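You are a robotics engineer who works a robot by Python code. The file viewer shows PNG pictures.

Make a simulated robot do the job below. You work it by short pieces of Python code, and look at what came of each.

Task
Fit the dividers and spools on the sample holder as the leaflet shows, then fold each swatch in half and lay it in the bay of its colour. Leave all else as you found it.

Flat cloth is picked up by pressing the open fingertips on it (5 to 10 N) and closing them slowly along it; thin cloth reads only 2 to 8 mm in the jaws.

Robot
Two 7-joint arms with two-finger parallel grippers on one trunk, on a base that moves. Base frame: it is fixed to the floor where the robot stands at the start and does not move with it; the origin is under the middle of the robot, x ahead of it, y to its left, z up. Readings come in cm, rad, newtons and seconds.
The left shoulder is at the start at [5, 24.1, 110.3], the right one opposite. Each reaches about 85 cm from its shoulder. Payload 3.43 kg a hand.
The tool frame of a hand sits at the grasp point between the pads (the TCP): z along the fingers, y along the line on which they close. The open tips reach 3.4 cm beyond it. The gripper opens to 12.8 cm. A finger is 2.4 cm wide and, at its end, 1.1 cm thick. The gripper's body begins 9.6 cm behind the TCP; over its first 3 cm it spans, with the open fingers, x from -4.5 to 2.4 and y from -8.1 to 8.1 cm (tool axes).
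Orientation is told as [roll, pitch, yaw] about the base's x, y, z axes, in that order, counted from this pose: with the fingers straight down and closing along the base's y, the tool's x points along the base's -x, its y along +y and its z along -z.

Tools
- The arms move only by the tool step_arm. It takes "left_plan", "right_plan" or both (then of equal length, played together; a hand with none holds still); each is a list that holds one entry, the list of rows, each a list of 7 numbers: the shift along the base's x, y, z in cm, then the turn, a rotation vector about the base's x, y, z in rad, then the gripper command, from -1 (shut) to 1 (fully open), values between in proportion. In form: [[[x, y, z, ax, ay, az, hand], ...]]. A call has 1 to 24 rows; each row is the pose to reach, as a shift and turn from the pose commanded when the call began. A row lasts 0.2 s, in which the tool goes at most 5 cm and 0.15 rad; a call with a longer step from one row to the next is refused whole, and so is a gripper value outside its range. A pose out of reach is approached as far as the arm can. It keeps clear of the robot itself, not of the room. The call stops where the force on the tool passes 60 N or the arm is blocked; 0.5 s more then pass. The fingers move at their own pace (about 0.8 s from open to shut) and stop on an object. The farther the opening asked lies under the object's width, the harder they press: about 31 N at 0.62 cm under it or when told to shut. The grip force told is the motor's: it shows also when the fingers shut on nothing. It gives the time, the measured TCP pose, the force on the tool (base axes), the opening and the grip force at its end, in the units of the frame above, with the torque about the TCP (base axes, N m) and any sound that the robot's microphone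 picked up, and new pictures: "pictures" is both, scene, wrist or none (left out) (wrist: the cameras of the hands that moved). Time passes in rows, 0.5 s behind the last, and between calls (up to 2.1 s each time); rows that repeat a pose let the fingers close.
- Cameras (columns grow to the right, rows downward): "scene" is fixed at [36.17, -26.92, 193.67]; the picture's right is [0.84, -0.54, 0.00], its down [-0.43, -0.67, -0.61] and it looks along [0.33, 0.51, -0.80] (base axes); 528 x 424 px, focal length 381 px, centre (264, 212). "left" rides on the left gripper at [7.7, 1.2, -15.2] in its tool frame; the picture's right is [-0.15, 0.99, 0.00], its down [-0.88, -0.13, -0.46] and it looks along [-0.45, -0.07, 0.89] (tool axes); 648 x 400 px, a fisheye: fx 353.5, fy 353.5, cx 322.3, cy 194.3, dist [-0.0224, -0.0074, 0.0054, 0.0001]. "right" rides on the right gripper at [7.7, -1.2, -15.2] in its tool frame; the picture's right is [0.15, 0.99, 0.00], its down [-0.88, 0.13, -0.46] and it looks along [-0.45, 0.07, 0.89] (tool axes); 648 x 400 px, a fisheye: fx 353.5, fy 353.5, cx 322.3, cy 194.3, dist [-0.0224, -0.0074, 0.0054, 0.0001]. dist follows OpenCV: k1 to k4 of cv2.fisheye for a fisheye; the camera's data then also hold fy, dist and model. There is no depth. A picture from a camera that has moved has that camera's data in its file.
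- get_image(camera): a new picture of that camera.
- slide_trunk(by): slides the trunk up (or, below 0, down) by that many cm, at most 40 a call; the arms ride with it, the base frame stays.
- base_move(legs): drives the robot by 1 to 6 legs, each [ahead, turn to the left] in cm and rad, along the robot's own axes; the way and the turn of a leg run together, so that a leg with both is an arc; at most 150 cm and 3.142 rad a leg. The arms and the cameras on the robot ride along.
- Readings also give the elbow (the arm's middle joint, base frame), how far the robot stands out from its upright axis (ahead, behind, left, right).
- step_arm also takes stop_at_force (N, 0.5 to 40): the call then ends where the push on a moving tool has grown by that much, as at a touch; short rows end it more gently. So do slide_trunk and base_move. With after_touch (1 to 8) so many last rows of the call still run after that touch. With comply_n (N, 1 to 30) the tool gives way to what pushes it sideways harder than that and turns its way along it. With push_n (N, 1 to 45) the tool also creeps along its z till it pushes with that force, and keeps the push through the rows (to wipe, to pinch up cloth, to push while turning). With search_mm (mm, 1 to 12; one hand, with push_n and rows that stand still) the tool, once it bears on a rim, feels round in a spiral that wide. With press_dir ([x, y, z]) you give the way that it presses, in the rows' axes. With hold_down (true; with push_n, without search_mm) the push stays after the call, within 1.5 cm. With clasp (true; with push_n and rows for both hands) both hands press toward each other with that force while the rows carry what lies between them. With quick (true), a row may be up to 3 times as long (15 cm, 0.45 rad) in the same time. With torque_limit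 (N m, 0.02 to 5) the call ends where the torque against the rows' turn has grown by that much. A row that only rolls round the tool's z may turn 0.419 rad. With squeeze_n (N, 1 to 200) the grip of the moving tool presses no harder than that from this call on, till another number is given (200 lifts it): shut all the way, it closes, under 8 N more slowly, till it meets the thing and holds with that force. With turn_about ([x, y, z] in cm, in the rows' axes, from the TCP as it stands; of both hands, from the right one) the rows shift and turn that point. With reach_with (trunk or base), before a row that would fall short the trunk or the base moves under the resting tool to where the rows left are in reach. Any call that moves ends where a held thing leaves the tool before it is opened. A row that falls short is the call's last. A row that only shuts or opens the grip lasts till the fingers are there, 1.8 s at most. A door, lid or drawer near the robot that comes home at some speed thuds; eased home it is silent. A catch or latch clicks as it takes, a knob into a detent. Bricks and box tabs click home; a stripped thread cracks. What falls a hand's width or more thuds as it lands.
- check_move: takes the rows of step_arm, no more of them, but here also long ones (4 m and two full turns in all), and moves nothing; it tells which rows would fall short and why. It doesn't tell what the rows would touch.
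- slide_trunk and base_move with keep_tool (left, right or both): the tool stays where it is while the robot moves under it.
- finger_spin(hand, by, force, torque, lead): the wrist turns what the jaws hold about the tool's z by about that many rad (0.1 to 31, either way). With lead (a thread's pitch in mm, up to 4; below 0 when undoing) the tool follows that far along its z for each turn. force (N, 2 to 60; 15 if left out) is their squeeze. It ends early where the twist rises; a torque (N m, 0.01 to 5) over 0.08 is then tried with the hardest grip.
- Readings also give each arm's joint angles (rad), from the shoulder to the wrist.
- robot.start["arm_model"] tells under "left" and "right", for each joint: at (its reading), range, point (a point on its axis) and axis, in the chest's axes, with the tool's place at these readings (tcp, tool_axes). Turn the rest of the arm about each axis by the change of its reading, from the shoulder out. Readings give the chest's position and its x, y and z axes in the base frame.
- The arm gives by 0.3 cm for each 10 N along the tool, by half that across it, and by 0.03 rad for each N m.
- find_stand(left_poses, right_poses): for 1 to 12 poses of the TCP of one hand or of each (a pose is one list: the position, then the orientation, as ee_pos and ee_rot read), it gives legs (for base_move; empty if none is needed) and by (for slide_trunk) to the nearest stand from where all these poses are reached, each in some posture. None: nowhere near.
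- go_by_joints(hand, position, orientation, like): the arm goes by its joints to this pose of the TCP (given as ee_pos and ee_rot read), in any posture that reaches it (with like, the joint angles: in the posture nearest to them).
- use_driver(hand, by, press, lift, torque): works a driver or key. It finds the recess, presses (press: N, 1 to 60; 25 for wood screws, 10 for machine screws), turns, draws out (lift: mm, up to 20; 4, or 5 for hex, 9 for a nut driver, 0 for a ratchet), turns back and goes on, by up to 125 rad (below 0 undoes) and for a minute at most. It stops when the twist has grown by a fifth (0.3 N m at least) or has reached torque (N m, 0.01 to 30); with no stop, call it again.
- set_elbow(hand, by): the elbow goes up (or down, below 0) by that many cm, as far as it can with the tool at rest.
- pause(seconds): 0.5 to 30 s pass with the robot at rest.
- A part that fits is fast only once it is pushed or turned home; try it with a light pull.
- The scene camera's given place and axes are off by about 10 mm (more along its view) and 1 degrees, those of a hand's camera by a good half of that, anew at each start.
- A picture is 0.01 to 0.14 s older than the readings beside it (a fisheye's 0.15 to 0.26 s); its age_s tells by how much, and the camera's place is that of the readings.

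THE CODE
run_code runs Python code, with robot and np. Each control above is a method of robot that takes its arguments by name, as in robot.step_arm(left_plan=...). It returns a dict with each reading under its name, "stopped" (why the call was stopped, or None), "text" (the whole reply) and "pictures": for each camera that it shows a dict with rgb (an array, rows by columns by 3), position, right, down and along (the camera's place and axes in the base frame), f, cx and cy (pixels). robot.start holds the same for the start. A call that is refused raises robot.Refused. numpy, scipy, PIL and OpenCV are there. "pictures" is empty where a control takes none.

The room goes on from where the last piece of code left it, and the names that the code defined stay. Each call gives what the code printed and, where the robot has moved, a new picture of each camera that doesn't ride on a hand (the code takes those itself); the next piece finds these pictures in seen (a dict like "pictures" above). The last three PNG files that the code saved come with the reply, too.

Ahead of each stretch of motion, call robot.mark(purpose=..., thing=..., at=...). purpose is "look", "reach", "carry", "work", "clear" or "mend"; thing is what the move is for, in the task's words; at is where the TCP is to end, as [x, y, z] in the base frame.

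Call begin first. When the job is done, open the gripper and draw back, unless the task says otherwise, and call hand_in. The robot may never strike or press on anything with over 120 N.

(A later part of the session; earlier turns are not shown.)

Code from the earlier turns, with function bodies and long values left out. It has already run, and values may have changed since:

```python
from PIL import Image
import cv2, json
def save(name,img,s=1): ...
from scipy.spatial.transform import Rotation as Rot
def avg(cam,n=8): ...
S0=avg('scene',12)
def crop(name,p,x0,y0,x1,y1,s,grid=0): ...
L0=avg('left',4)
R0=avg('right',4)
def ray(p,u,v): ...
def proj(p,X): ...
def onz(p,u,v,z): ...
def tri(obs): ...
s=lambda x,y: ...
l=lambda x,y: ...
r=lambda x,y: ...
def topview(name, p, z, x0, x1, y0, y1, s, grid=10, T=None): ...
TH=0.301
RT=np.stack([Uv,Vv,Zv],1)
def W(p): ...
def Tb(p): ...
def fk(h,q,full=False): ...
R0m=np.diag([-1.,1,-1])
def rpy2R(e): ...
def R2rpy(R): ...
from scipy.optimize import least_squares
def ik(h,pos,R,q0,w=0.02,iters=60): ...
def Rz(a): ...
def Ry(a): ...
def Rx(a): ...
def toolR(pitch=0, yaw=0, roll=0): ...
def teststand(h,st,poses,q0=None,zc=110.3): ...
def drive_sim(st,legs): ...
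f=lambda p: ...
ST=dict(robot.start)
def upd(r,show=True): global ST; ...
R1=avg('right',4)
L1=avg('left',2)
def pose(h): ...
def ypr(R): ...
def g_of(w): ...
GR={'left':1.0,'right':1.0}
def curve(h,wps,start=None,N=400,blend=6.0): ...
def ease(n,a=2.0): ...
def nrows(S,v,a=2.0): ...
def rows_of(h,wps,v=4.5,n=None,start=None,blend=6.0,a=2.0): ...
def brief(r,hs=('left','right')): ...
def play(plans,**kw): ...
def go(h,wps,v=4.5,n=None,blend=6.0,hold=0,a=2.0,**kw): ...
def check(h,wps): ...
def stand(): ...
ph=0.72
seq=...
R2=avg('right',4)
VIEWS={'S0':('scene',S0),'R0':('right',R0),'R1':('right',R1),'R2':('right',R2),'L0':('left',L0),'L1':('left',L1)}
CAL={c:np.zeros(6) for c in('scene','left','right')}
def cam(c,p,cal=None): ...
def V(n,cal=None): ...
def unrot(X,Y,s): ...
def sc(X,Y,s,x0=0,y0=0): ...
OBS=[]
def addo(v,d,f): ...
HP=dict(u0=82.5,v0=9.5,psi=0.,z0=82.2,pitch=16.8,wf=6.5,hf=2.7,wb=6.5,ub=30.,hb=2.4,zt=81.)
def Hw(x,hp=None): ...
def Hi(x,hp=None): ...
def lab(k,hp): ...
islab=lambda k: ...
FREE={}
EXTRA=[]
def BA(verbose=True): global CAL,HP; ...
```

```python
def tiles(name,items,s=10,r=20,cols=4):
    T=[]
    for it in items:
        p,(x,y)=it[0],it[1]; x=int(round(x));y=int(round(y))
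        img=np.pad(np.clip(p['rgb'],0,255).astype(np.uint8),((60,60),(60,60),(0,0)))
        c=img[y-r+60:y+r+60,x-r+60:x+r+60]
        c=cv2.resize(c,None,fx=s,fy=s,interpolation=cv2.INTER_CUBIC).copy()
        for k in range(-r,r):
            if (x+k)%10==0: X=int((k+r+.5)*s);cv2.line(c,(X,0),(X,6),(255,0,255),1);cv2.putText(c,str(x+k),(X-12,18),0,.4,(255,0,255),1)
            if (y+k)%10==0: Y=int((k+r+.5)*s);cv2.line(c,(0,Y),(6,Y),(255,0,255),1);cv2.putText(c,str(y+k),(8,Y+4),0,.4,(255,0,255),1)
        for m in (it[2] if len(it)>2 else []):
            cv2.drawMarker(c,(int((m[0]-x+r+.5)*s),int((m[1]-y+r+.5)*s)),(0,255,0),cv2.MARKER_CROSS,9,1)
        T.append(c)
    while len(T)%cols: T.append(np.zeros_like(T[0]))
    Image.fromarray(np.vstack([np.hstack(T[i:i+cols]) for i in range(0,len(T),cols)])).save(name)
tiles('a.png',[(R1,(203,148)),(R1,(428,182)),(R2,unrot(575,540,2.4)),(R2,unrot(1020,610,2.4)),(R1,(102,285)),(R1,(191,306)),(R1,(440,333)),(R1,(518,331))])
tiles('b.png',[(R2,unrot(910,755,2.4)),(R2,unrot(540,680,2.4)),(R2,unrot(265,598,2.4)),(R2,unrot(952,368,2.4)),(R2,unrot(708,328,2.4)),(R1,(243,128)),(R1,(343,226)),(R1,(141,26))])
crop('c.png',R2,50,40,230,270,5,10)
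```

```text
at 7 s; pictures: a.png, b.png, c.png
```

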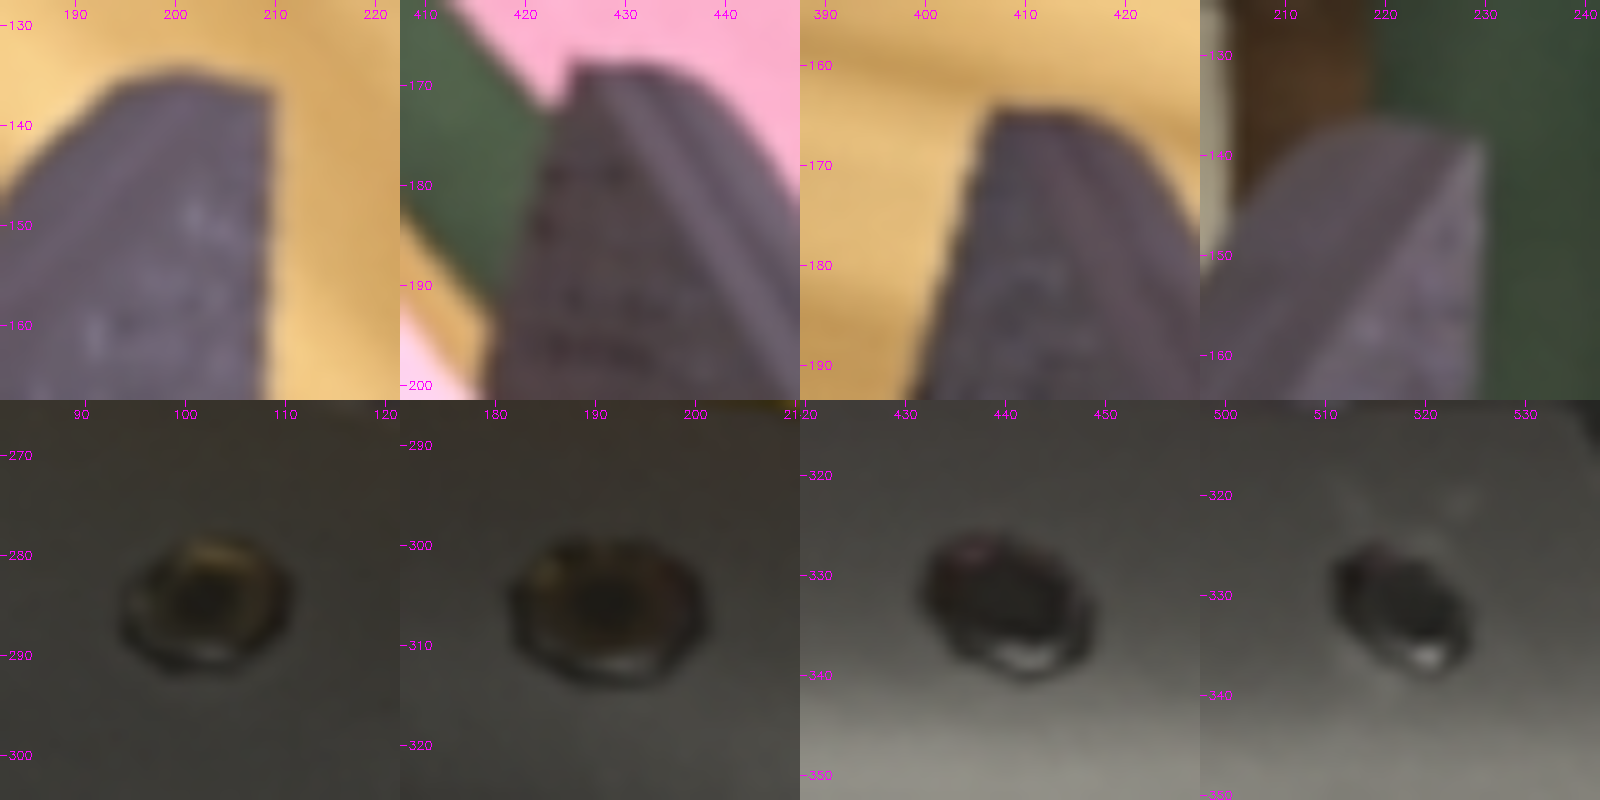

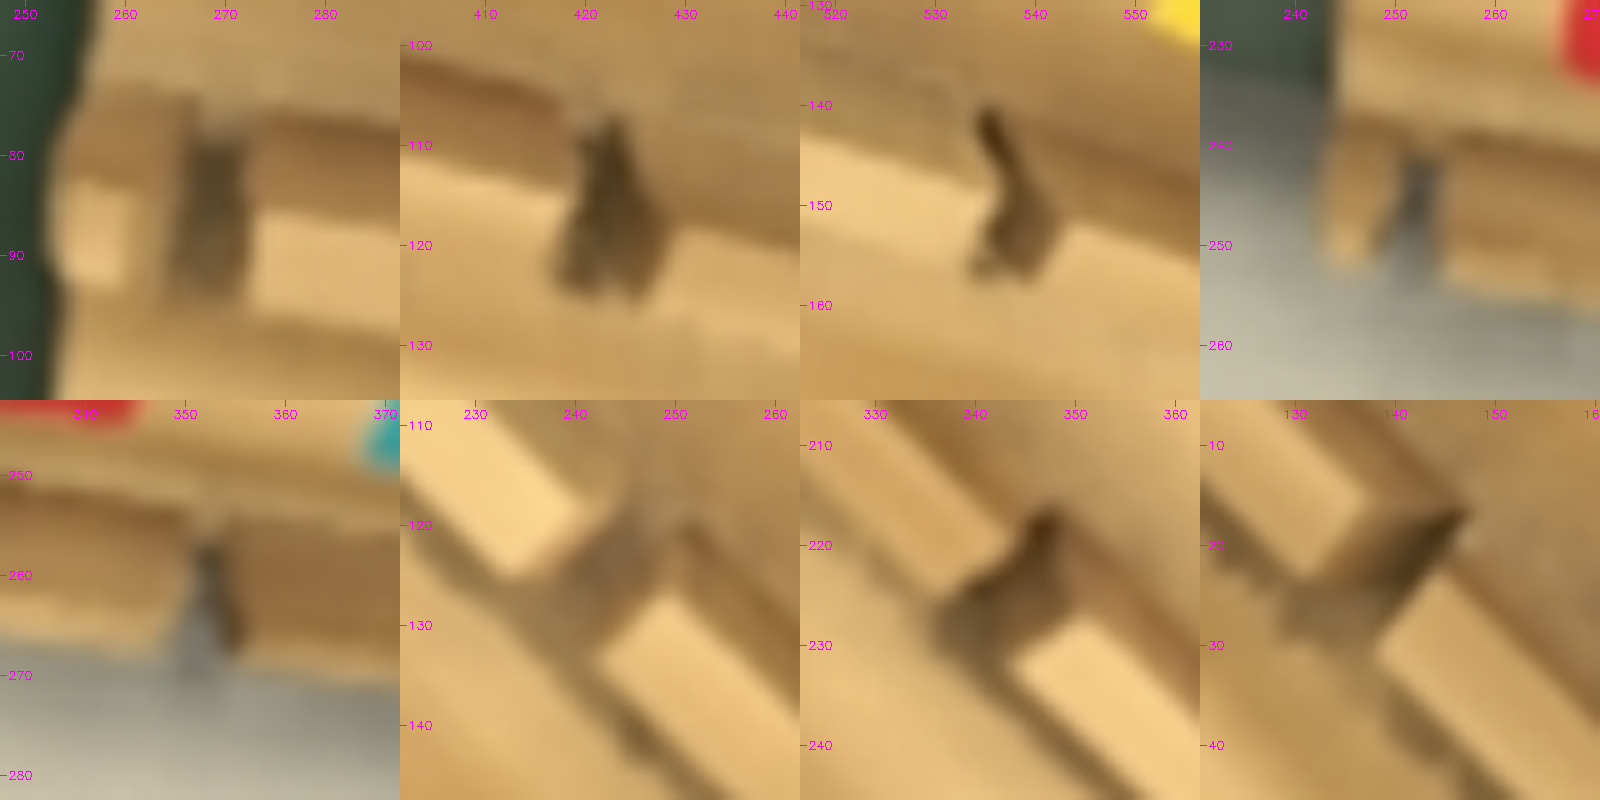

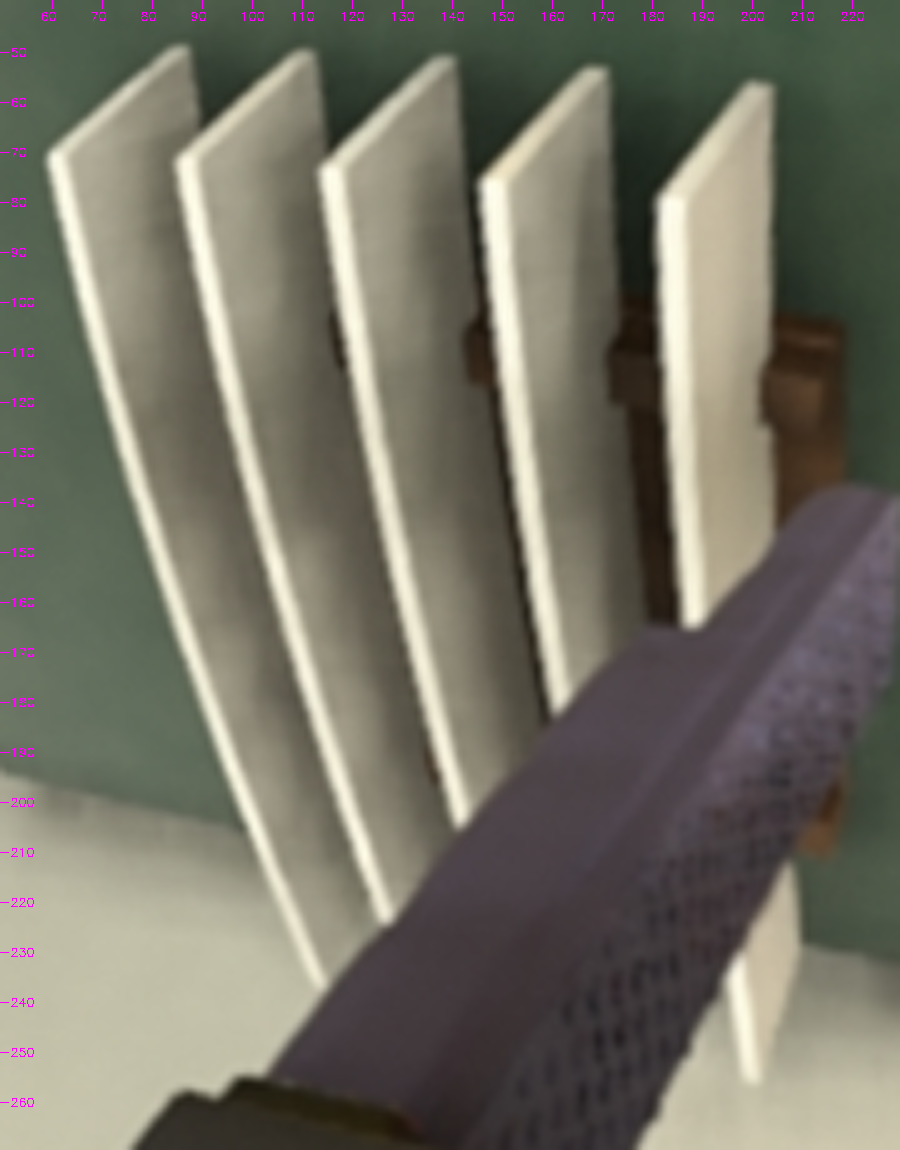

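```python
NOM={}
for h,pp in (('right',R0),('left',L0)):
    p0=Tb(robot.start[h+'_ee_pos']);Rr=RT.T@rpy2R(robot.start[h+'_ee_rot'])
    print(h,Rr.T@(Tb(pp['position'])-p0),np.round(Rr.T@np.stack([Tb(pp[k]) for k in('right','down','along')],1),4).T.tolist())
    NOM[h]=dict(position=W(Rr.T@(Tb(pp['position'])-p0)),**{k:W(Rr.T@Tb(pp[k])) for k in('right','down','along')},**{k:pp[k] for k in('f','fy','cx','cy','dist','model')})
def TC(h,cal=None): return cam(h,NOM[h],cal)   # camera in the tool frame
HP.update(ta=1.0,tz=3.4,tg=0.,s1x=2.4,s1y=3.,s1z=-10.,s2y=5.5,
          ru=90.,rv=-33.,rpsi=0.,rs=4.,rzb=80.,rH=6.5,rL=30.,
          su=6.,sd=1.2,sh=2.,sm=.5,sb=35.)
TIPS=[('right',12.8,-1,(210.3,136.5)),('right',12.8,1,(424.3,167.3)),('right',10.38,-1,(230.3,138.3)),('right',10.38,1,(406.2,163.7))]
def ex_tool(cal,hp,cs):
    o=[]
    for h,w,sg,xy in TIPS: o.append((proj(TC(h,cal),[hp['ta'],sg*(w/2+hp['tg']),hp['tz']])-xy)/.5)
    c=TC('right',cal)
    for y,xy in ((-hp['s2y'],(102.3,285.)),(-hp['s1y'],(191.2,306.5)),(hp['s1y'],(440.3,333.2)),(hp['s2y'],(517.8,330.9))):
        o.append((proj(c,[hp['s1x'],y,hp['s1z']])-xy)/1.5)
    o.append([(hp['ta']-1.1)/.2,(hp['tz']-3.4)/.07,hp['tg']/.1,(hp['s1x']-2.4)/.3])
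    return np.concatenate(o)
def rackpt(i,a,b,hp=None):
    hp=hp or HP
    return Rz(hp['rpsi'])@np.array([a*hp['rL'],-i*hp['rs'],b*hp['rH']])+[hp['ru'],hp['rv'],hp['rzb']]
ROBS=[('R2',i,0,1,xy) for i,xy in enumerate([(183.8,78.8),(147.8,75.3),(115.5,72.8),(86.6,71),(60.7,70)])]+[('R2',i,0,0,xy) for i,xy in enumerate([(202,55.7),(169,52.8),(138.8,50.6),(110.8,49.2),(85.7,48.5)])]+[('R2',0,1,1,(200,256))]
ROBS+=[('S0',i,1,1,sc(*xy,9,365,220)) for i,xy in enumerate([(585,122),(686,180),(787,241),(895,298),(1005,359)])]+[('S0',i,0,0,sc(*xy,9,365,220)) for i,xy in enumerate([(143,793),(246,864),(356,937),(465,1010),(578,1089)])]
def ex_rack(cal,hp,cs): return np.concatenate([(proj(cs[v],rackpt(i,a,b,hp))-xy)/.7 for v,i,a,b,xy in ROBS])
# slot top corners: slot j (0 left..4 right), rail f/b, near(0)/far(1) edge, side +1 left
def slotpt(j,rail,e,sd,hp=None):
    hp=hp or HP
    return Hw([(hp['su'] if rail=='f' else hp['sb'])+e*hp['sd'],(2-j)*hp['pitch']+sd*hp['sm'],hp['sh']],hp)
SOBS=[('R2',4,'f',0,-1,(260.3,83.3)),('R2',4,'f',0,1,(272.8,85.3)),('R2',4,'f',1,-1,(259.7,93.8)),('R2',4,'f',1,1,(272.3,95.7)),
('R2',3,'f',0,-1,(418.3,115.3)),('R2',3,'f',0,1,(429.3,117.8)),('R2',2,'f',0,-1,(535.6,149.2)),('R2',2,'f',0,1,(543.3,151.6)),
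('R1',2,'f',0,-1,(240.8,118.3)),('R1',2,'f',1,-1,(234,125.8)),('R1',2,'f',0,1,(249,126.5)),('R1',2,'f',1,1,(241.8,133.7)),
('R1',1,'f',0,-1,(344,219.7)),('R1',1,'f',0,1,(350.8,227)),('R1',1,'f',1,1,(343,232)),('R1',1,'f',1,-1,(336.3,225.5)),
('R1',3,'f',0,-1,(137.8,15.3)),('R1',3,'f',1,-1,(131.3,23.3)),('R1',3,'f',0,1,(144.3,22.7)),('R1',3,'f',1,1,(137.7,31)),
('R2',4,'b',1,1,(254.3,254)),('R2',4,'b',1,-1,(247,252.5)),('R2',3,'b',1,-1,(348,268.3)),('R1',3,'b',0,1,sc(97,367,2))]
def ex_slot(cal,hp,cs): return np.concatenate([(proj(cs[v],slotpt(j,rl,e,sd,hp))-xy)/(.8 if rl=='f' else 1.5) for v,j,rl,e,sd,xy in SOBS])
EXTRA[:]=[ex_tool,ex_rack,ex_slot]
sol=BA()
cs={n:V(n) for n in VIEWS}
for fn in EXTRA: print(fn(CAL,HP,cs))
```

```text
right [  7.66  -1.21 -15.19] [[0.1472, 0.9891, -0.0002], [-0.8809, 0.1309, -0.4551], [-0.4501, 0.0672, 0.8904]]
left [  7.71   1.14 -15.14] [[-0.1472, 0.9891, 0.0011], [-0.8803, -0.1306, -0.4561], [-0.451, -0.0681, 0.89]]
scene [-0.39 -0.63  1.51] [0.0096, 0.0109, 0.003] sd [0.47 0.5  0.3 ] [0.0037, 0.0034, 0.0022]
left [-0.06 -0.31  0.05] [0.0057, -0.0011, 0.0005] sd [0.29 0.41 0.4 ] [0.0083, 0.0063, 0.0078]
right [ 0.47 -0.25 -1.13] [-0.007, -0.0012, -0.0027] sd [0.04 0.16 0.13] [0.0019, 0.0015, 0.0017]
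{'u0': (85.4233, 0.1305), 'v0': (9.7811, 0.0781), 'psi': (-0.0017, 0.0019), 'z0': (81.1872, 0.1659), 'pitch': (17.0664, 0.0478), 'wf': (6.4849, 0.0257), 'hf': (2.7426, 0.0186), 'wb': (6.4965, 0.0399), 'ub': (30.5404, 0.1223), 'hb': (2.3606, 0.0383), 'zt': (80.2167, 0.2048), 'ta': (1.2822, 0.1512), 'tz': (3.3908, 0.0702), 'tg': (0.1494, 0.0522), 's1x': (2.3528, 0.2059), 's1y': (2.9874, 0.102), 's1z': (-10.6952, 0.2367), 's2y': (5.4437, 0.1831), 'ru': (89.1709, 0.1909), 'rv': (-32.4026, 0.0908), 'rpsi': (0.0014, 0.0033), 'rs': (4.0333, 0.0308), 'rzb': (80.816, 0.2658), 'rH': (5.5343, 0.0864), 'rL': (31.4876, 0.2222), 'su': (4.8396, 0.048), 'sd': (1.2353, 0.0505), 'sh': (2.3118, 0.0732), 'sm': (0.6529, 0.0244), 'sb': (34.646, 0.377)}
S0 rms 0.26; R0 rms 0.32; R1 rms 0.61; R2 rms 0.67; L0 rms 0.07; 
[ 0.9   0.33  0.3  -1.34 -0.66  1.16 -0.16 -0.2  -0.09  0.48  0.01  0.2
  0.05 -0.54  0.03 -0.19  0.91 -0.13  1.49 -0.16]
[-0.11 -0.04  0.28 -0.07  0.06 -0.09 -0.2   0.1  -0.13  0.1  -0.48 -0.21
 -0.02 -0.37 -0.14 -0.16  0.27  0.06  0.22  0.22  0.82  0.17  0.06  0.51
  0.13  0.32  0.59 -0.13  0.35  0.29  0.22  0.32 -0.17 -0.33  0.11 -0.36
 -0.28 -0.42 -0.05 -0.16  0.04 -0.52]
[ 0.47  0.27  0.29  0.22 -0.19 -0.35 -0.78 -0.29 -0.23 -0.06 -0.46  0.22
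  0.68 -0.01 -0.21 -0.11  0.52  0.08 -0.42  0.12  0.82  0.23  0.3   0.49
  0.43  0.26  0.5  -0.45  0.62  0.33  0.38  0.21 -0.27  0.62 -0.22  1.2
  0.45  0.15  0.51  0.33  0.51 -0.67  0.22 -0.56  0.   -0.76 -1.88  3.03]
at 7 s; pictures: none, as the robot has not moved
```

```python
print('TR',tri([(V('R2'),*unrot(64,88,2.4)),(V('S0'),240.7,102.2)]))
print('BR',tri([(V('R2'),*unrot(41,445,2.4)),(V('S0'),219,174)]))
print('stand back',tri([(V('R2'),*unrot(120,318,2.4)),(V('S0'),233,139)]))
print('table back',onz(V('R2'),*unrot(1435,492,2.4),80),onz(V('R2'),*unrot(1000,405,2.4),80),onz(V('S0'),490,280,80))
print('holder corners',onz(V('S0'),*sc(62,410,6,180,130),81.2),onz(V('S0'),*sc(1022,1094,6,180,130),81.2))
print('slots',[Hw([HP['su'],(2-j)*HP['pitch'],0]) for j in range(5)])
# finger profile seen in R1
c=TC('right')
for nm,xy in dict(tipouter=(193,136),step0=(166,162),step1=(157,163),mid=(120,205),root=(78,248)).items():
    o,d=ray(c,*xy);print(nm,o+d*(1.2-o[0])/d[0])
for u_,ph in ((99,.72),(100,.8)):
    seq=[([u_-5,-32.4,94],toolR(ph)),([u_-.9,-32.4,85.5],toolR(ph)),([u_-2,-32.4,94],toolR(ph)),([92,5,97],toolR(ph)),([u_-3,43.9,94],toolR(ph)),([u_,43.9,86],toolR(ph))]
    check('right',seq)
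```

```text
TR (array([113.84,  46.47, 106.34]), [0.0, 0.0])
BR (array([98.32, 45.77, 80.92]), [0.0, 0.0])
stand back (array([118.45,  56.78,  79.46]), [0.16, 0.16])
table back [121.56 -68.33  80.  ] [121.   -28.63  80.  ] [121.44 -55.66  80.  ]
holder corners [81.95 45.41 81.2 ] [ 81.64 -25.89  81.2 ]
slots [array([90.32, 43.91, 81.19]), array([90.29, 26.84, 81.19]), array([90.26,  9.77, 81.19]), array([90.23, -7.29, 81.19]), array([ 90.2 , -24.36,  81.19])]
tipouter [ 1.2  -7.7   3.39]
step0 [ 1.2  -7.73 -0.74]
step1 [ 1.2  -8.14 -0.99]
mid [ 1.2  -7.97 -5.26]
root [ 1.2  -8.13 -8.32]
every row is in reach
every row is in reach
at 7 s; pictures: scene
```

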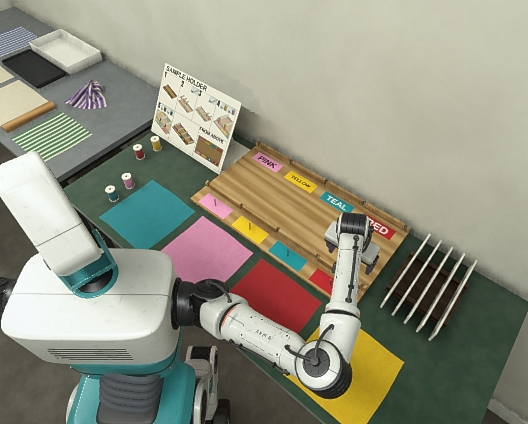

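```python
c=V('R2')
for xy in [(203,113),(203,124),(204,103),(218,105),(217,116),(217,127)]:
    o,d=ray(c,*xy);print(xy,o+d*(-32.2-o[1])/d[1])
PH=0.65
g4=rackpt(4,0,0);print(g4)
robot.mark(purpose='reach',thing='divider for the leftmost slot',at=[float(v) for v in W([95.5,g4[1],86])])
r_=go('right',[([90.5,g4[1],94.5],toolR(PH),g_of(2.9))],v=4.5,hold=1)
R3=avg('right',4);VIEWS['R3']=('right',R3)
def overlay(name,vn,pts,s=2.4,rot=True,lines=()):
    c=V(vn) if isinstance(vn,str) else vn
    im=cv2.resize(np.clip(c['rgb'],0,255).astype(np.uint8),None,fx=s,fy=s,interpolation=cv2.INTER_CUBIC).copy()
    for X in pts:
        x,y=(proj(c,X)+.5)*s-.5
        if abs(x)<1e4 and abs(y)<1e4: cv2.drawMarker(im,(int(round(x)),int(round(y))),(0,0,255),cv2.MARKER_CROSS,9,1)
    for A,B in lines:
        uv=(proj(c,np.linspace(A,B,30))+.5)*s-.5
        cv2.polylines(im,[np.round(uv*16).astype(np.int32)],False,(255,0,255),1,cv2.LINE_AA,4)
    if rot: im=np.rot90(im,2)
    Image.fromarray(np.ascontiguousarray(im)).save(name)
def allpts():
    return [rackpt(i,a,b) for i in range(5) for a in(0,1) for b in(0,1)]+[lab(r+str(i)+a+b,HP) for r in'fb' for i in range(4) for a in'NF' for b in 'LR']+[slotpt(j,r,0,sd) for j in range(5) for r in 'fb' for sd in(-1,1)]
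overlay('a.png','R3',allpts())
```

```text
(203, 113) [ 96.97 -32.2   80.88]
(203, 124) [ 98.6  -32.2   80.96]
(204, 103) [ 95.78 -32.2   80.43]
(218, 105) [100.23 -32.2   73.93]
(217, 116) [101.87 -32.2   74.38]
(217, 127) [103.91 -32.2   74.33]
[ 89.19 -48.54  80.82]
right t=9.6 pos [ 90.5  -48.46  94.52] ypr [-0.003, 0.653, -0.005] F [ 1.11  1.23 -1.5 ] T [-0.05 -0.2  -0.33] w 2.88 gf 0.0 
   q [ 1.54  2.28 -1.48  1.13  1.86 -1.06 -0.52] elbow [ 50.19 -33.28 111.1 ] chest z 110.34
  > right joints allow a turn about the tool's z of: [3.84, -2.443]
at 10 s; pictures: scene, a.png
```

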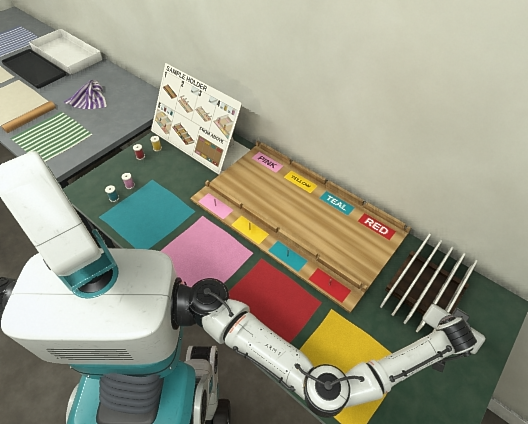

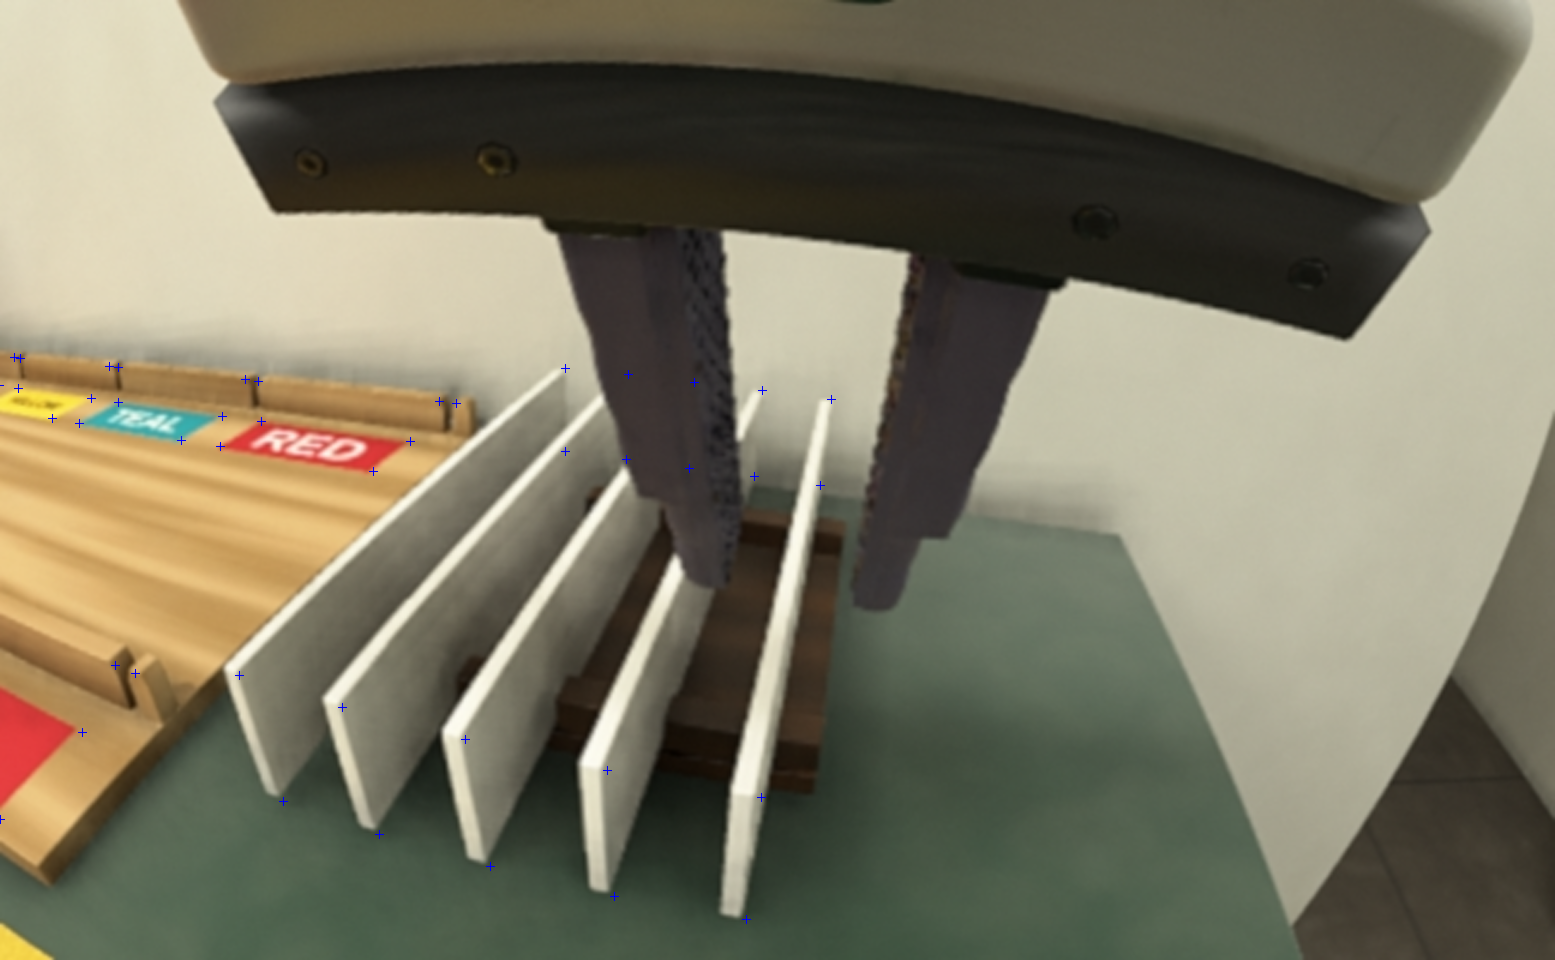

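```python
ur=lambda X,Y:unrot(X,Y,2.4)
tiles('b.png',[(R3,ur(745,794)),(R3,ur(592,766)),(R3,ur(452,734)),(R3,ur(331,701)),(R3,ur(230,668)),(R3,ur(732,915)),(R3,ur(825,402)),(R3,ur(563,370)),(R3,ur(715,575)),(R3,ur(865,595)),(R3,ur(125,665)),(R3,ur(450,410))])
c=V('R3')
for xy in [(765,708),(760,738),(755,770),(752,788)]:
    o,d=ray(c,*ur(*xy));print(xy,o+d*(-48.4-o[1])/d[1], [o+d*(u_-o[0])/d[0] for u_ in(96,97,98)])
```

```text
(765, 708) [ 88.65 -48.4   89.8 ] [array([ 96.  , -48.01,  83.64]), array([ 97.  , -47.96,  82.81]), array([ 98.  , -47.91,  81.97])]
(760, 738) [ 88.   -48.4   89.45] [array([ 96.  , -47.96,  82.25]), array([ 97.  , -47.9 ,  81.35]), array([ 98.  , -47.85,  80.45])]
(755, 770) [ 87.46 -48.4   88.96] [array([ 96.  , -47.91,  80.66]), array([ 97.  , -47.85,  79.68]), array([ 98.  , -47.79,  78.71])]
(752, 788) [ 87.09 -48.4   88.75] [array([ 96.  , -47.87,  79.71]), array([ 97.  , -47.81,  78.69]), array([ 98.  , -47.75,  77.68])]
at 10 s; pictures: b.png
```

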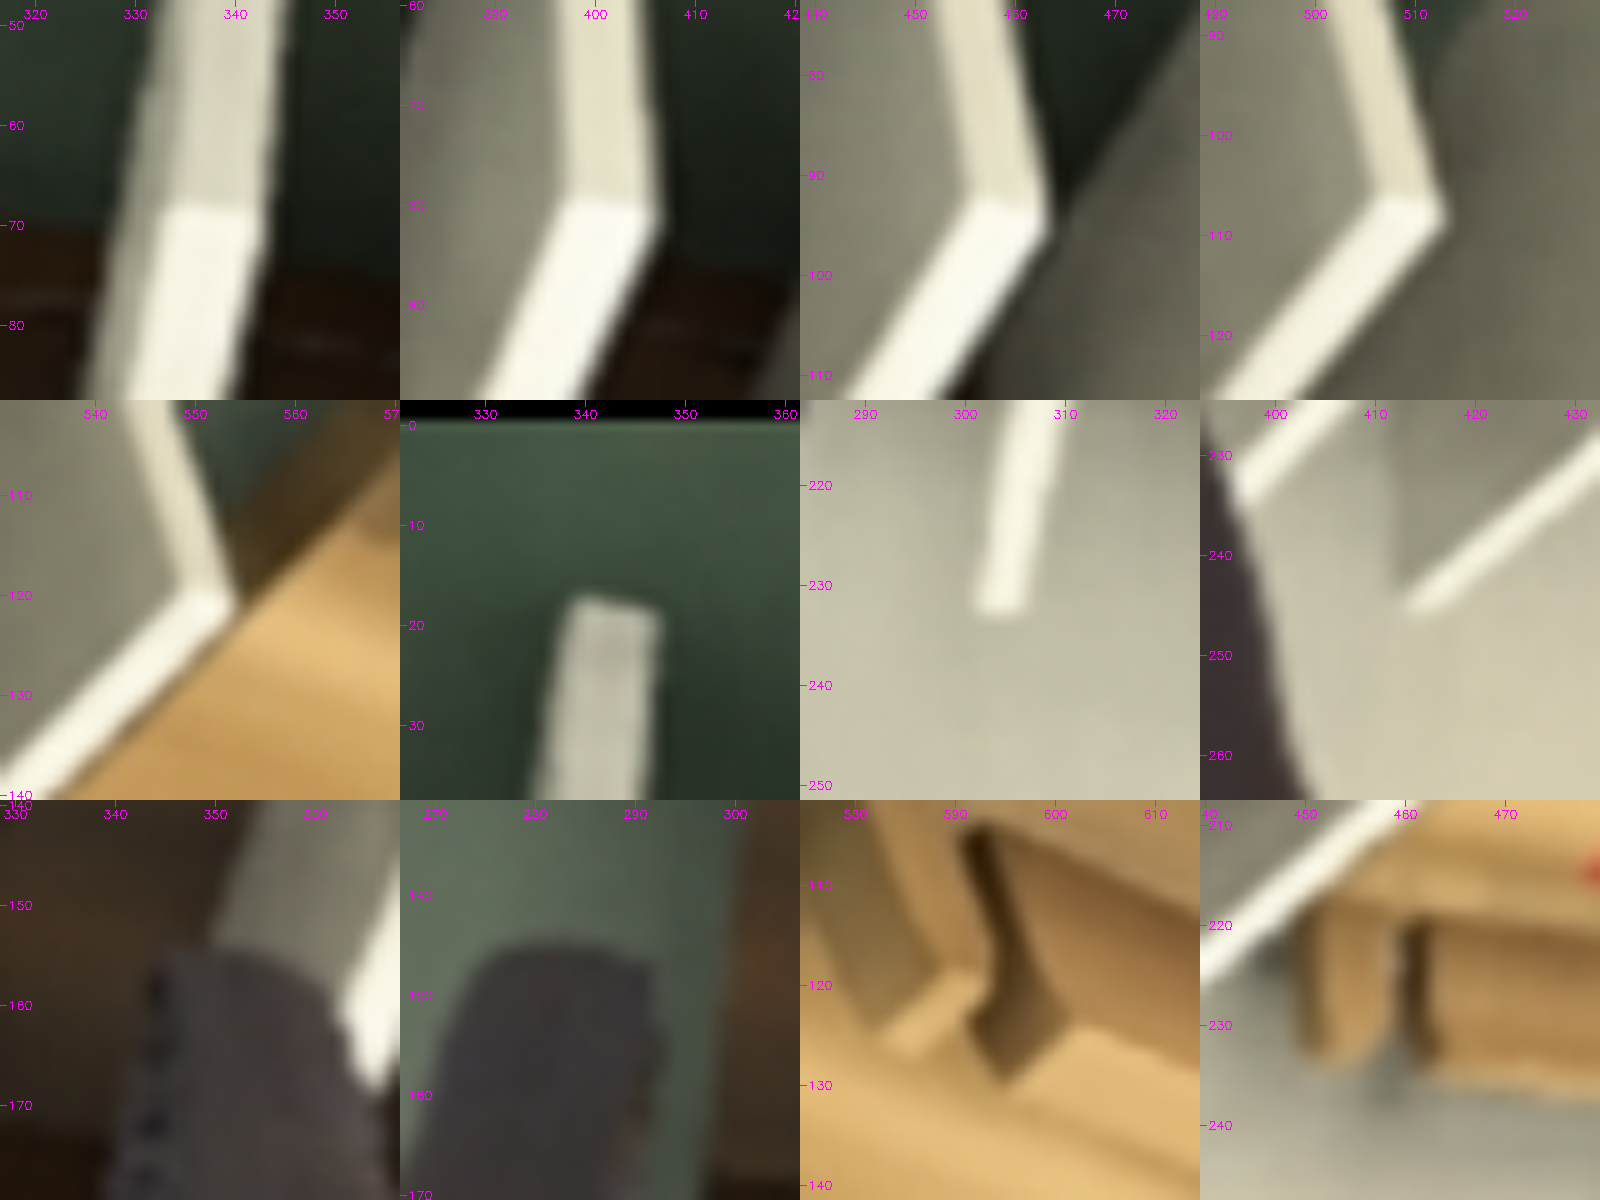

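```python
ROBS+=[('R3',4,0,1,(338.3,68.2)),('R3',3,0,1,(401.7,79.5)),('R3',2,0,1,(459.1,92.8)),('R3',1,0,1,(509.3,106.8)),('R3',0,0,1,(551,119.5)),('R3',4,0,0,(343,17.6)),('R3',4,1,1,(303.3,233.2)),('R3',0,1,1,(414.5,246))]
TIPS+=[('right',2.88,1,(343.5,154.5)),('right',2.88,-1,(292.3,147))]
SOBS+=[('R3',4,'f',0,1,(602.2,123.3)),('R3',4,'f',1,1,(594.8,130.8)),('R3',4,'f',0,-1,(593.7,119.3)),('R3',4,'b',0,1,(464,234))]
addo('R3',{'b3FR':(408,441),'b3NR':(371,470),'b3NL':(217,446),'b3FL':(259,421),'b2FR':(219,416),'b2NR':(178,440),'b2NL':(76,423),'f3FR':(77,730)},ur)
VP={}
def V(n,cal=None,vp=None):
    q=cam(*VIEWS[n],cal); d=(VP if vp is None else vp).get(n)
    if d is not None:
        q['position']=q['position']+d[:3]; Rr=Rot.from_rotvec(d[3:]).as_matrix()
        for k in('right','down','along'): q[k]=Rr@q[k]
    return q
def BA(verbose=True):
    for v,k,xy in OBS:
        if not islab(k) and k not in FREE: FREE[k]=onz(V(v),*xy,80.2)[:2]
    vs=[n for n in VIEWS if VIEWS[n][0]!='scene']
    hk=list(HP);fk_=list(FREE);n1=18+len(hk);n2=n1+2*len(fk_)
    x0=np.r_[CAL['scene'],CAL['left'],CAL['right'],[HP[k] for k in hk],np.ravel([FREE[k] for k in fk_]),np.ravel([VP.get(n,np.zeros(6)) for n in vs])]
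    def un(x):
        return dict(scene=x[:6],left=x[6:12],right=x[12:18]),dict(zip(hk,x[18:n1])),dict(zip(fk_,x[n1:n2].reshape(-1,2))),dict(zip(vs,x[n2:].reshape(-1,6)))
    def res(x):
        cal,hp,fr,vp=un(x); cs={n:V(n,cal,vp) for n in VIEWS}; o=[]
        for v,k,xy in OBS:
            X=lab(k,hp) if islab(k) else np.r_[fr[k],hp['zt']+.1]
            o.append((proj(cs[v],X)-xy)/(0.5 if islab(k) else 0.8))
        o=[np.ravel(o)]
        o+= [cal['scene'][:3]/[.7,.7,1.5],cal['scene'][3:]/.015]
        for c in('left','right'): o+=[cal[c][:3]/[.4,.4,.8],cal[c][3:]/.008]
        for n in vs: o+=[vp[n][:3]/.08,vp[n][3:]/.002]
        for fn in EXTRA: o.append(fn(cal,hp,cs))
        return np.concatenate(o)
    sol=least_squares(res,x0,loss='soft_l1',x_scale='jac',max_nfev=25)
    cal,hp,fr,vp=un(sol.x); CAL.update(cal);HP.update(hp);FREE.update(fr);VP.update(vp)
    sd=np.sqrt(np.diag(np.linalg.pinv(sol.jac.T@sol.jac)))
    if verbose:
        for i,c in enumerate(('scene','left','right')): print(c,CAL[c][:3],np.round(CAL[c][3:],4).tolist(),'sd',sd[6*i:6*i+3],np.round(sd[6*i+3:6*i+6],4).tolist())
        print(' '.join('%s=%.3f(%.3f)'%(k,HP[k],s_) for k,s_ in zip(hk,sd[18:])))
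        rr=sol.fun[:2*len(OBS)].reshape(-1,2)
        for n in VIEWS:
            m=[i for i,o in enumerate(OBS) if o[0]==n]
            if m: print(n,'rms',round(float(np.sqrt((rr[m]**2).mean())*.5),2),VP[n][:3] if n in VP else '',np.round(VP[n][3:],4).tolist() if n in VP else '')
    return sol
sol=BA()
c=V('R3');c['position']=c['position']-VP['R3'][:3]
print([onz(c,338.3,68.2,HP['rzb']+HP['rH']),onz(c,303.3,233.2,HP['rzb']+HP['rH'])],rackpt(4,0,1),rackpt(4,1,1))
```

```text
scene [-0.2  -0.25  2.24] [0.0132, 0.0101, 0.001] sd [0.43 0.43 0.28] [0.0032, 0.0032, 0.0023]
left [ 0.01 -0.25  0.21] [0.0047, 0.0002, 0.0001] sd [0.3  0.39 0.78] [0.0079, 0.0064, 0.0078]
right [ 0.47 -0.22 -0.81] [-0.0092, -0.0012, -0.0043] sd [0.04 0.13 0.15] [0.002, 0.0019, 0.0017]
u0=85.627(0.152) v0=9.861(0.118) psi=-0.000(0.002) z0=81.203(0.172) pitch=16.996(0.047) wf=6.458(0.024) hf=2.732(0.017) wb=6.473(0.033) ub=30.443(0.112) hb=2.369(0.032) zt=79.986(0.202) ta=1.148(0.128) tz=3.389(0.069) tg=0.071(0.043) s1x=2.412(0.214) s1y=2.866(0.106) s1z=-10.651(0.226) s2y=5.222(0.190) ru=89.383(0.176) rv=-32.107(0.085) rpsi=0.001(0.003) rs=3.986(0.019) rzb=80.928(0.179) rH=5.461(0.068) rL=31.313(0.177) su=4.796(0.041) sd=1.227(0.048) sh=2.317(0.055) sm=0.653(0.023) sb=34.723(0.298)
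S0 rms 0.24  
R0 rms 0.18 [ 0.01 -0.01 -0.  ] [-0.0006, -0.0001, -0.0005]
R1 rms 0.6 [ 0.01 -0.03  0.04] [-0.0014, -0.0012, -0.0008]
R2 rms 0.65 [-0.01  0.05 -0.02] [0.0031, 0.0, 0.0011]
L0 rms 0.06 [-0.01  0.   -0.01] [0.0001, 0.0002, 0.0]
R3 rms 0.29 [-0.01 -0.01 -0.01] [0.0007, -0.0, 0.0003]
[array([ 89.39, -48.01,  86.39]), array([120.83, -48.12,  86.39])] [ 89.4  -48.05  86.39] [120.71 -48.02  86.39]
at 10 s; pictures: none, as the robot has not moved
```

```python
PH=0.65
G=np.array([95.6,-48.05,86.25])
robot.mark(purpose='reach',thing='divider for the leftmost slot',at=[float(v) for v in W(G)])
rw=rows_of('right',[(G,toolR(PH),None)],v=3.2)
rw+= [rw[-1][:6]+[-1.0]]
r_=play({'right':rw})
GP=pose('right')
R4=avg('right',3);VIEWS['R4']=('right',R4)
overlay('a.png','R4',allpts())
```

```text
right t=11.7 pos [ 95.58 -48.03  86.28] ypr [0.004, 0.653, -0.004] F [0.28 1.9  0.1 ] T [-0.2  -0.18 -0.32] w 0.53 gf 31.1 
   q [ 1.75  2.11 -1.75  0.93  1.88 -0.93 -0.62] elbow [ 55.68 -32.47 107.5 ] chest z 110.34
  > right joints allow a turn about the tool's z of: [3.84, -2.269]
at 12 s; pictures: scene, a.png
```

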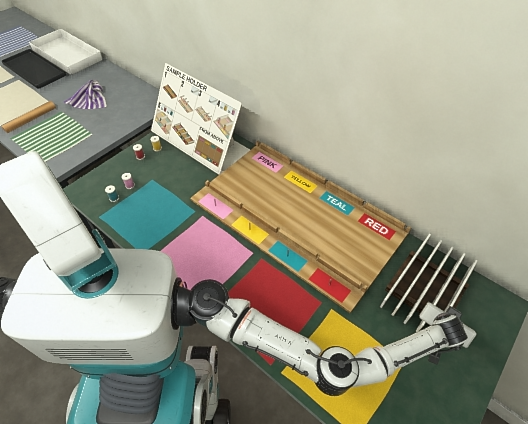

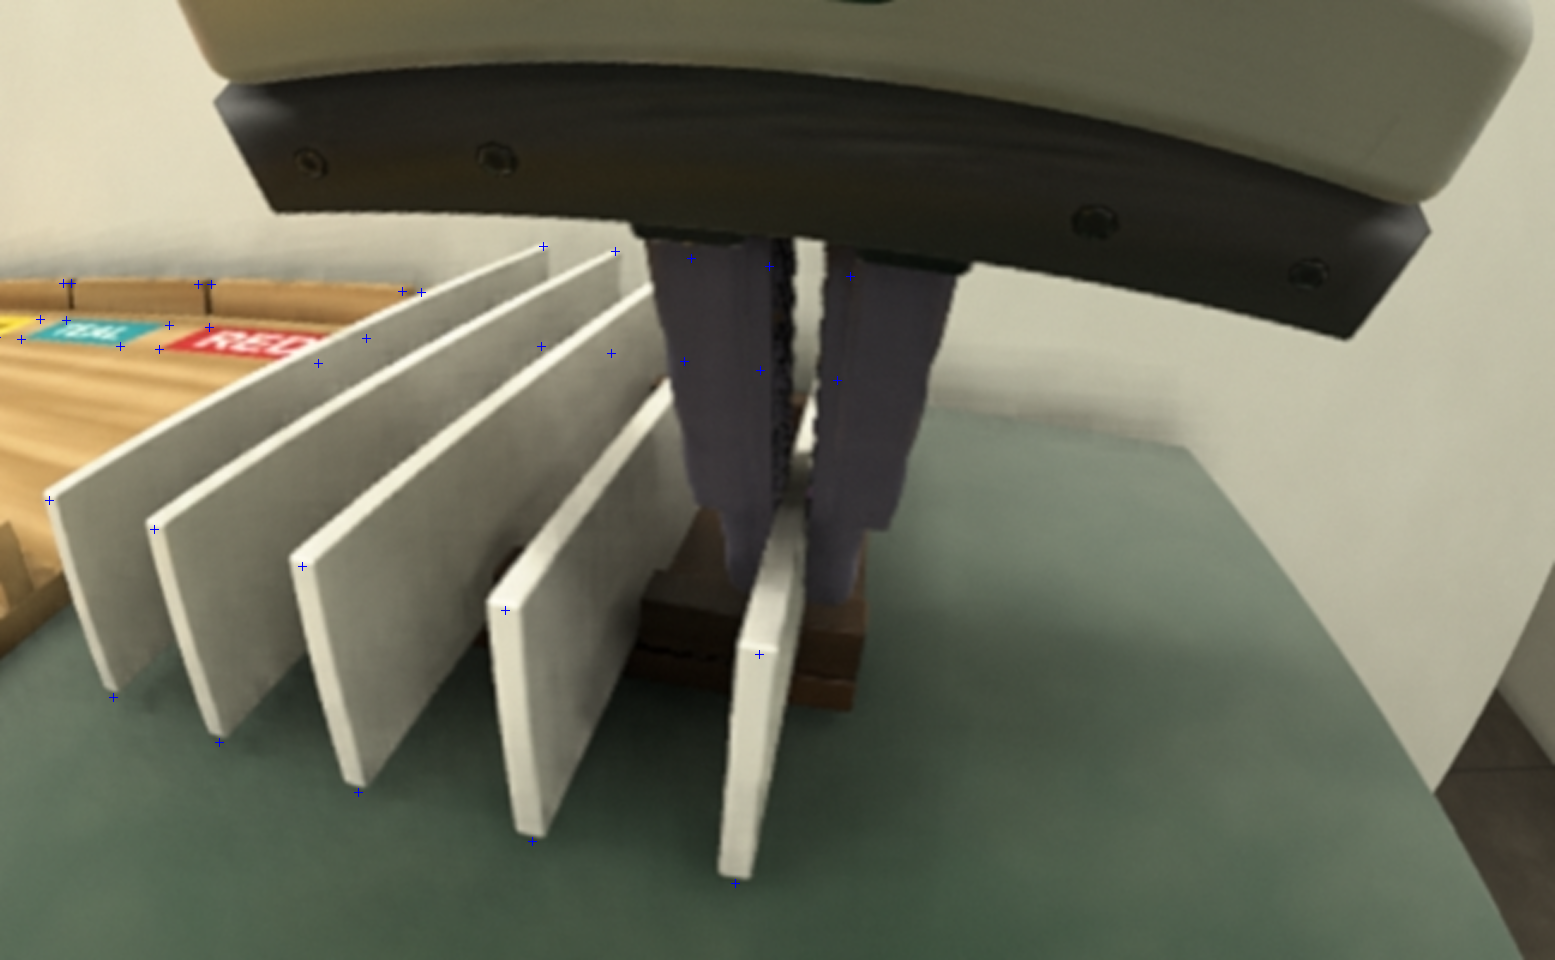

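```python
robot.mark(purpose='carry',thing='first divider to the leftmost slot',at=[float(v) for v in W([96.5,43.85,86.6])])
wps=[([95.2,-48.05,96.5],toolR(PH),None),([92,-5,97],toolR(PH),None),([89,38,95.5],toolR(PH),None)]
check('right',wps)
rw=rows_of('right',wps,v=4.8,blend=[4,20]);print(len(rw),np.array(rw)[:5,:3])
r_=play({'right':rw})
R5=avg('right',4);VIEWS['R5']=('right',R5)
overlay('a.png','R5',allpts())
```

```text
every row is in reach
22 [[-0.06 -0.02  1.84]
 [-0.21 -0.08  5.99]
 [-1.05  1.66  9.86]
 [-2.73  5.9  10.3 ]
 [-4.42 10.19 10.35]]
right t=16.7 pos [88.97 37.98 95.46] ypr [-0.001, 0.646, 0.007] F [ 1.47  0.69 -2.8 ] T [-0.11 -0.21 -0.17] w 0.53 gf 30.9 
   q [ 1.5   0.4  -1.34  1.47  0.82 -1.82  1.59] elbow [ 77.92   8.48 108.7 ] chest z 110.33
  > right joints allow a turn about the tool's z of: [1.571, -4.712]
at 17 s; pictures: scene, a.png
```

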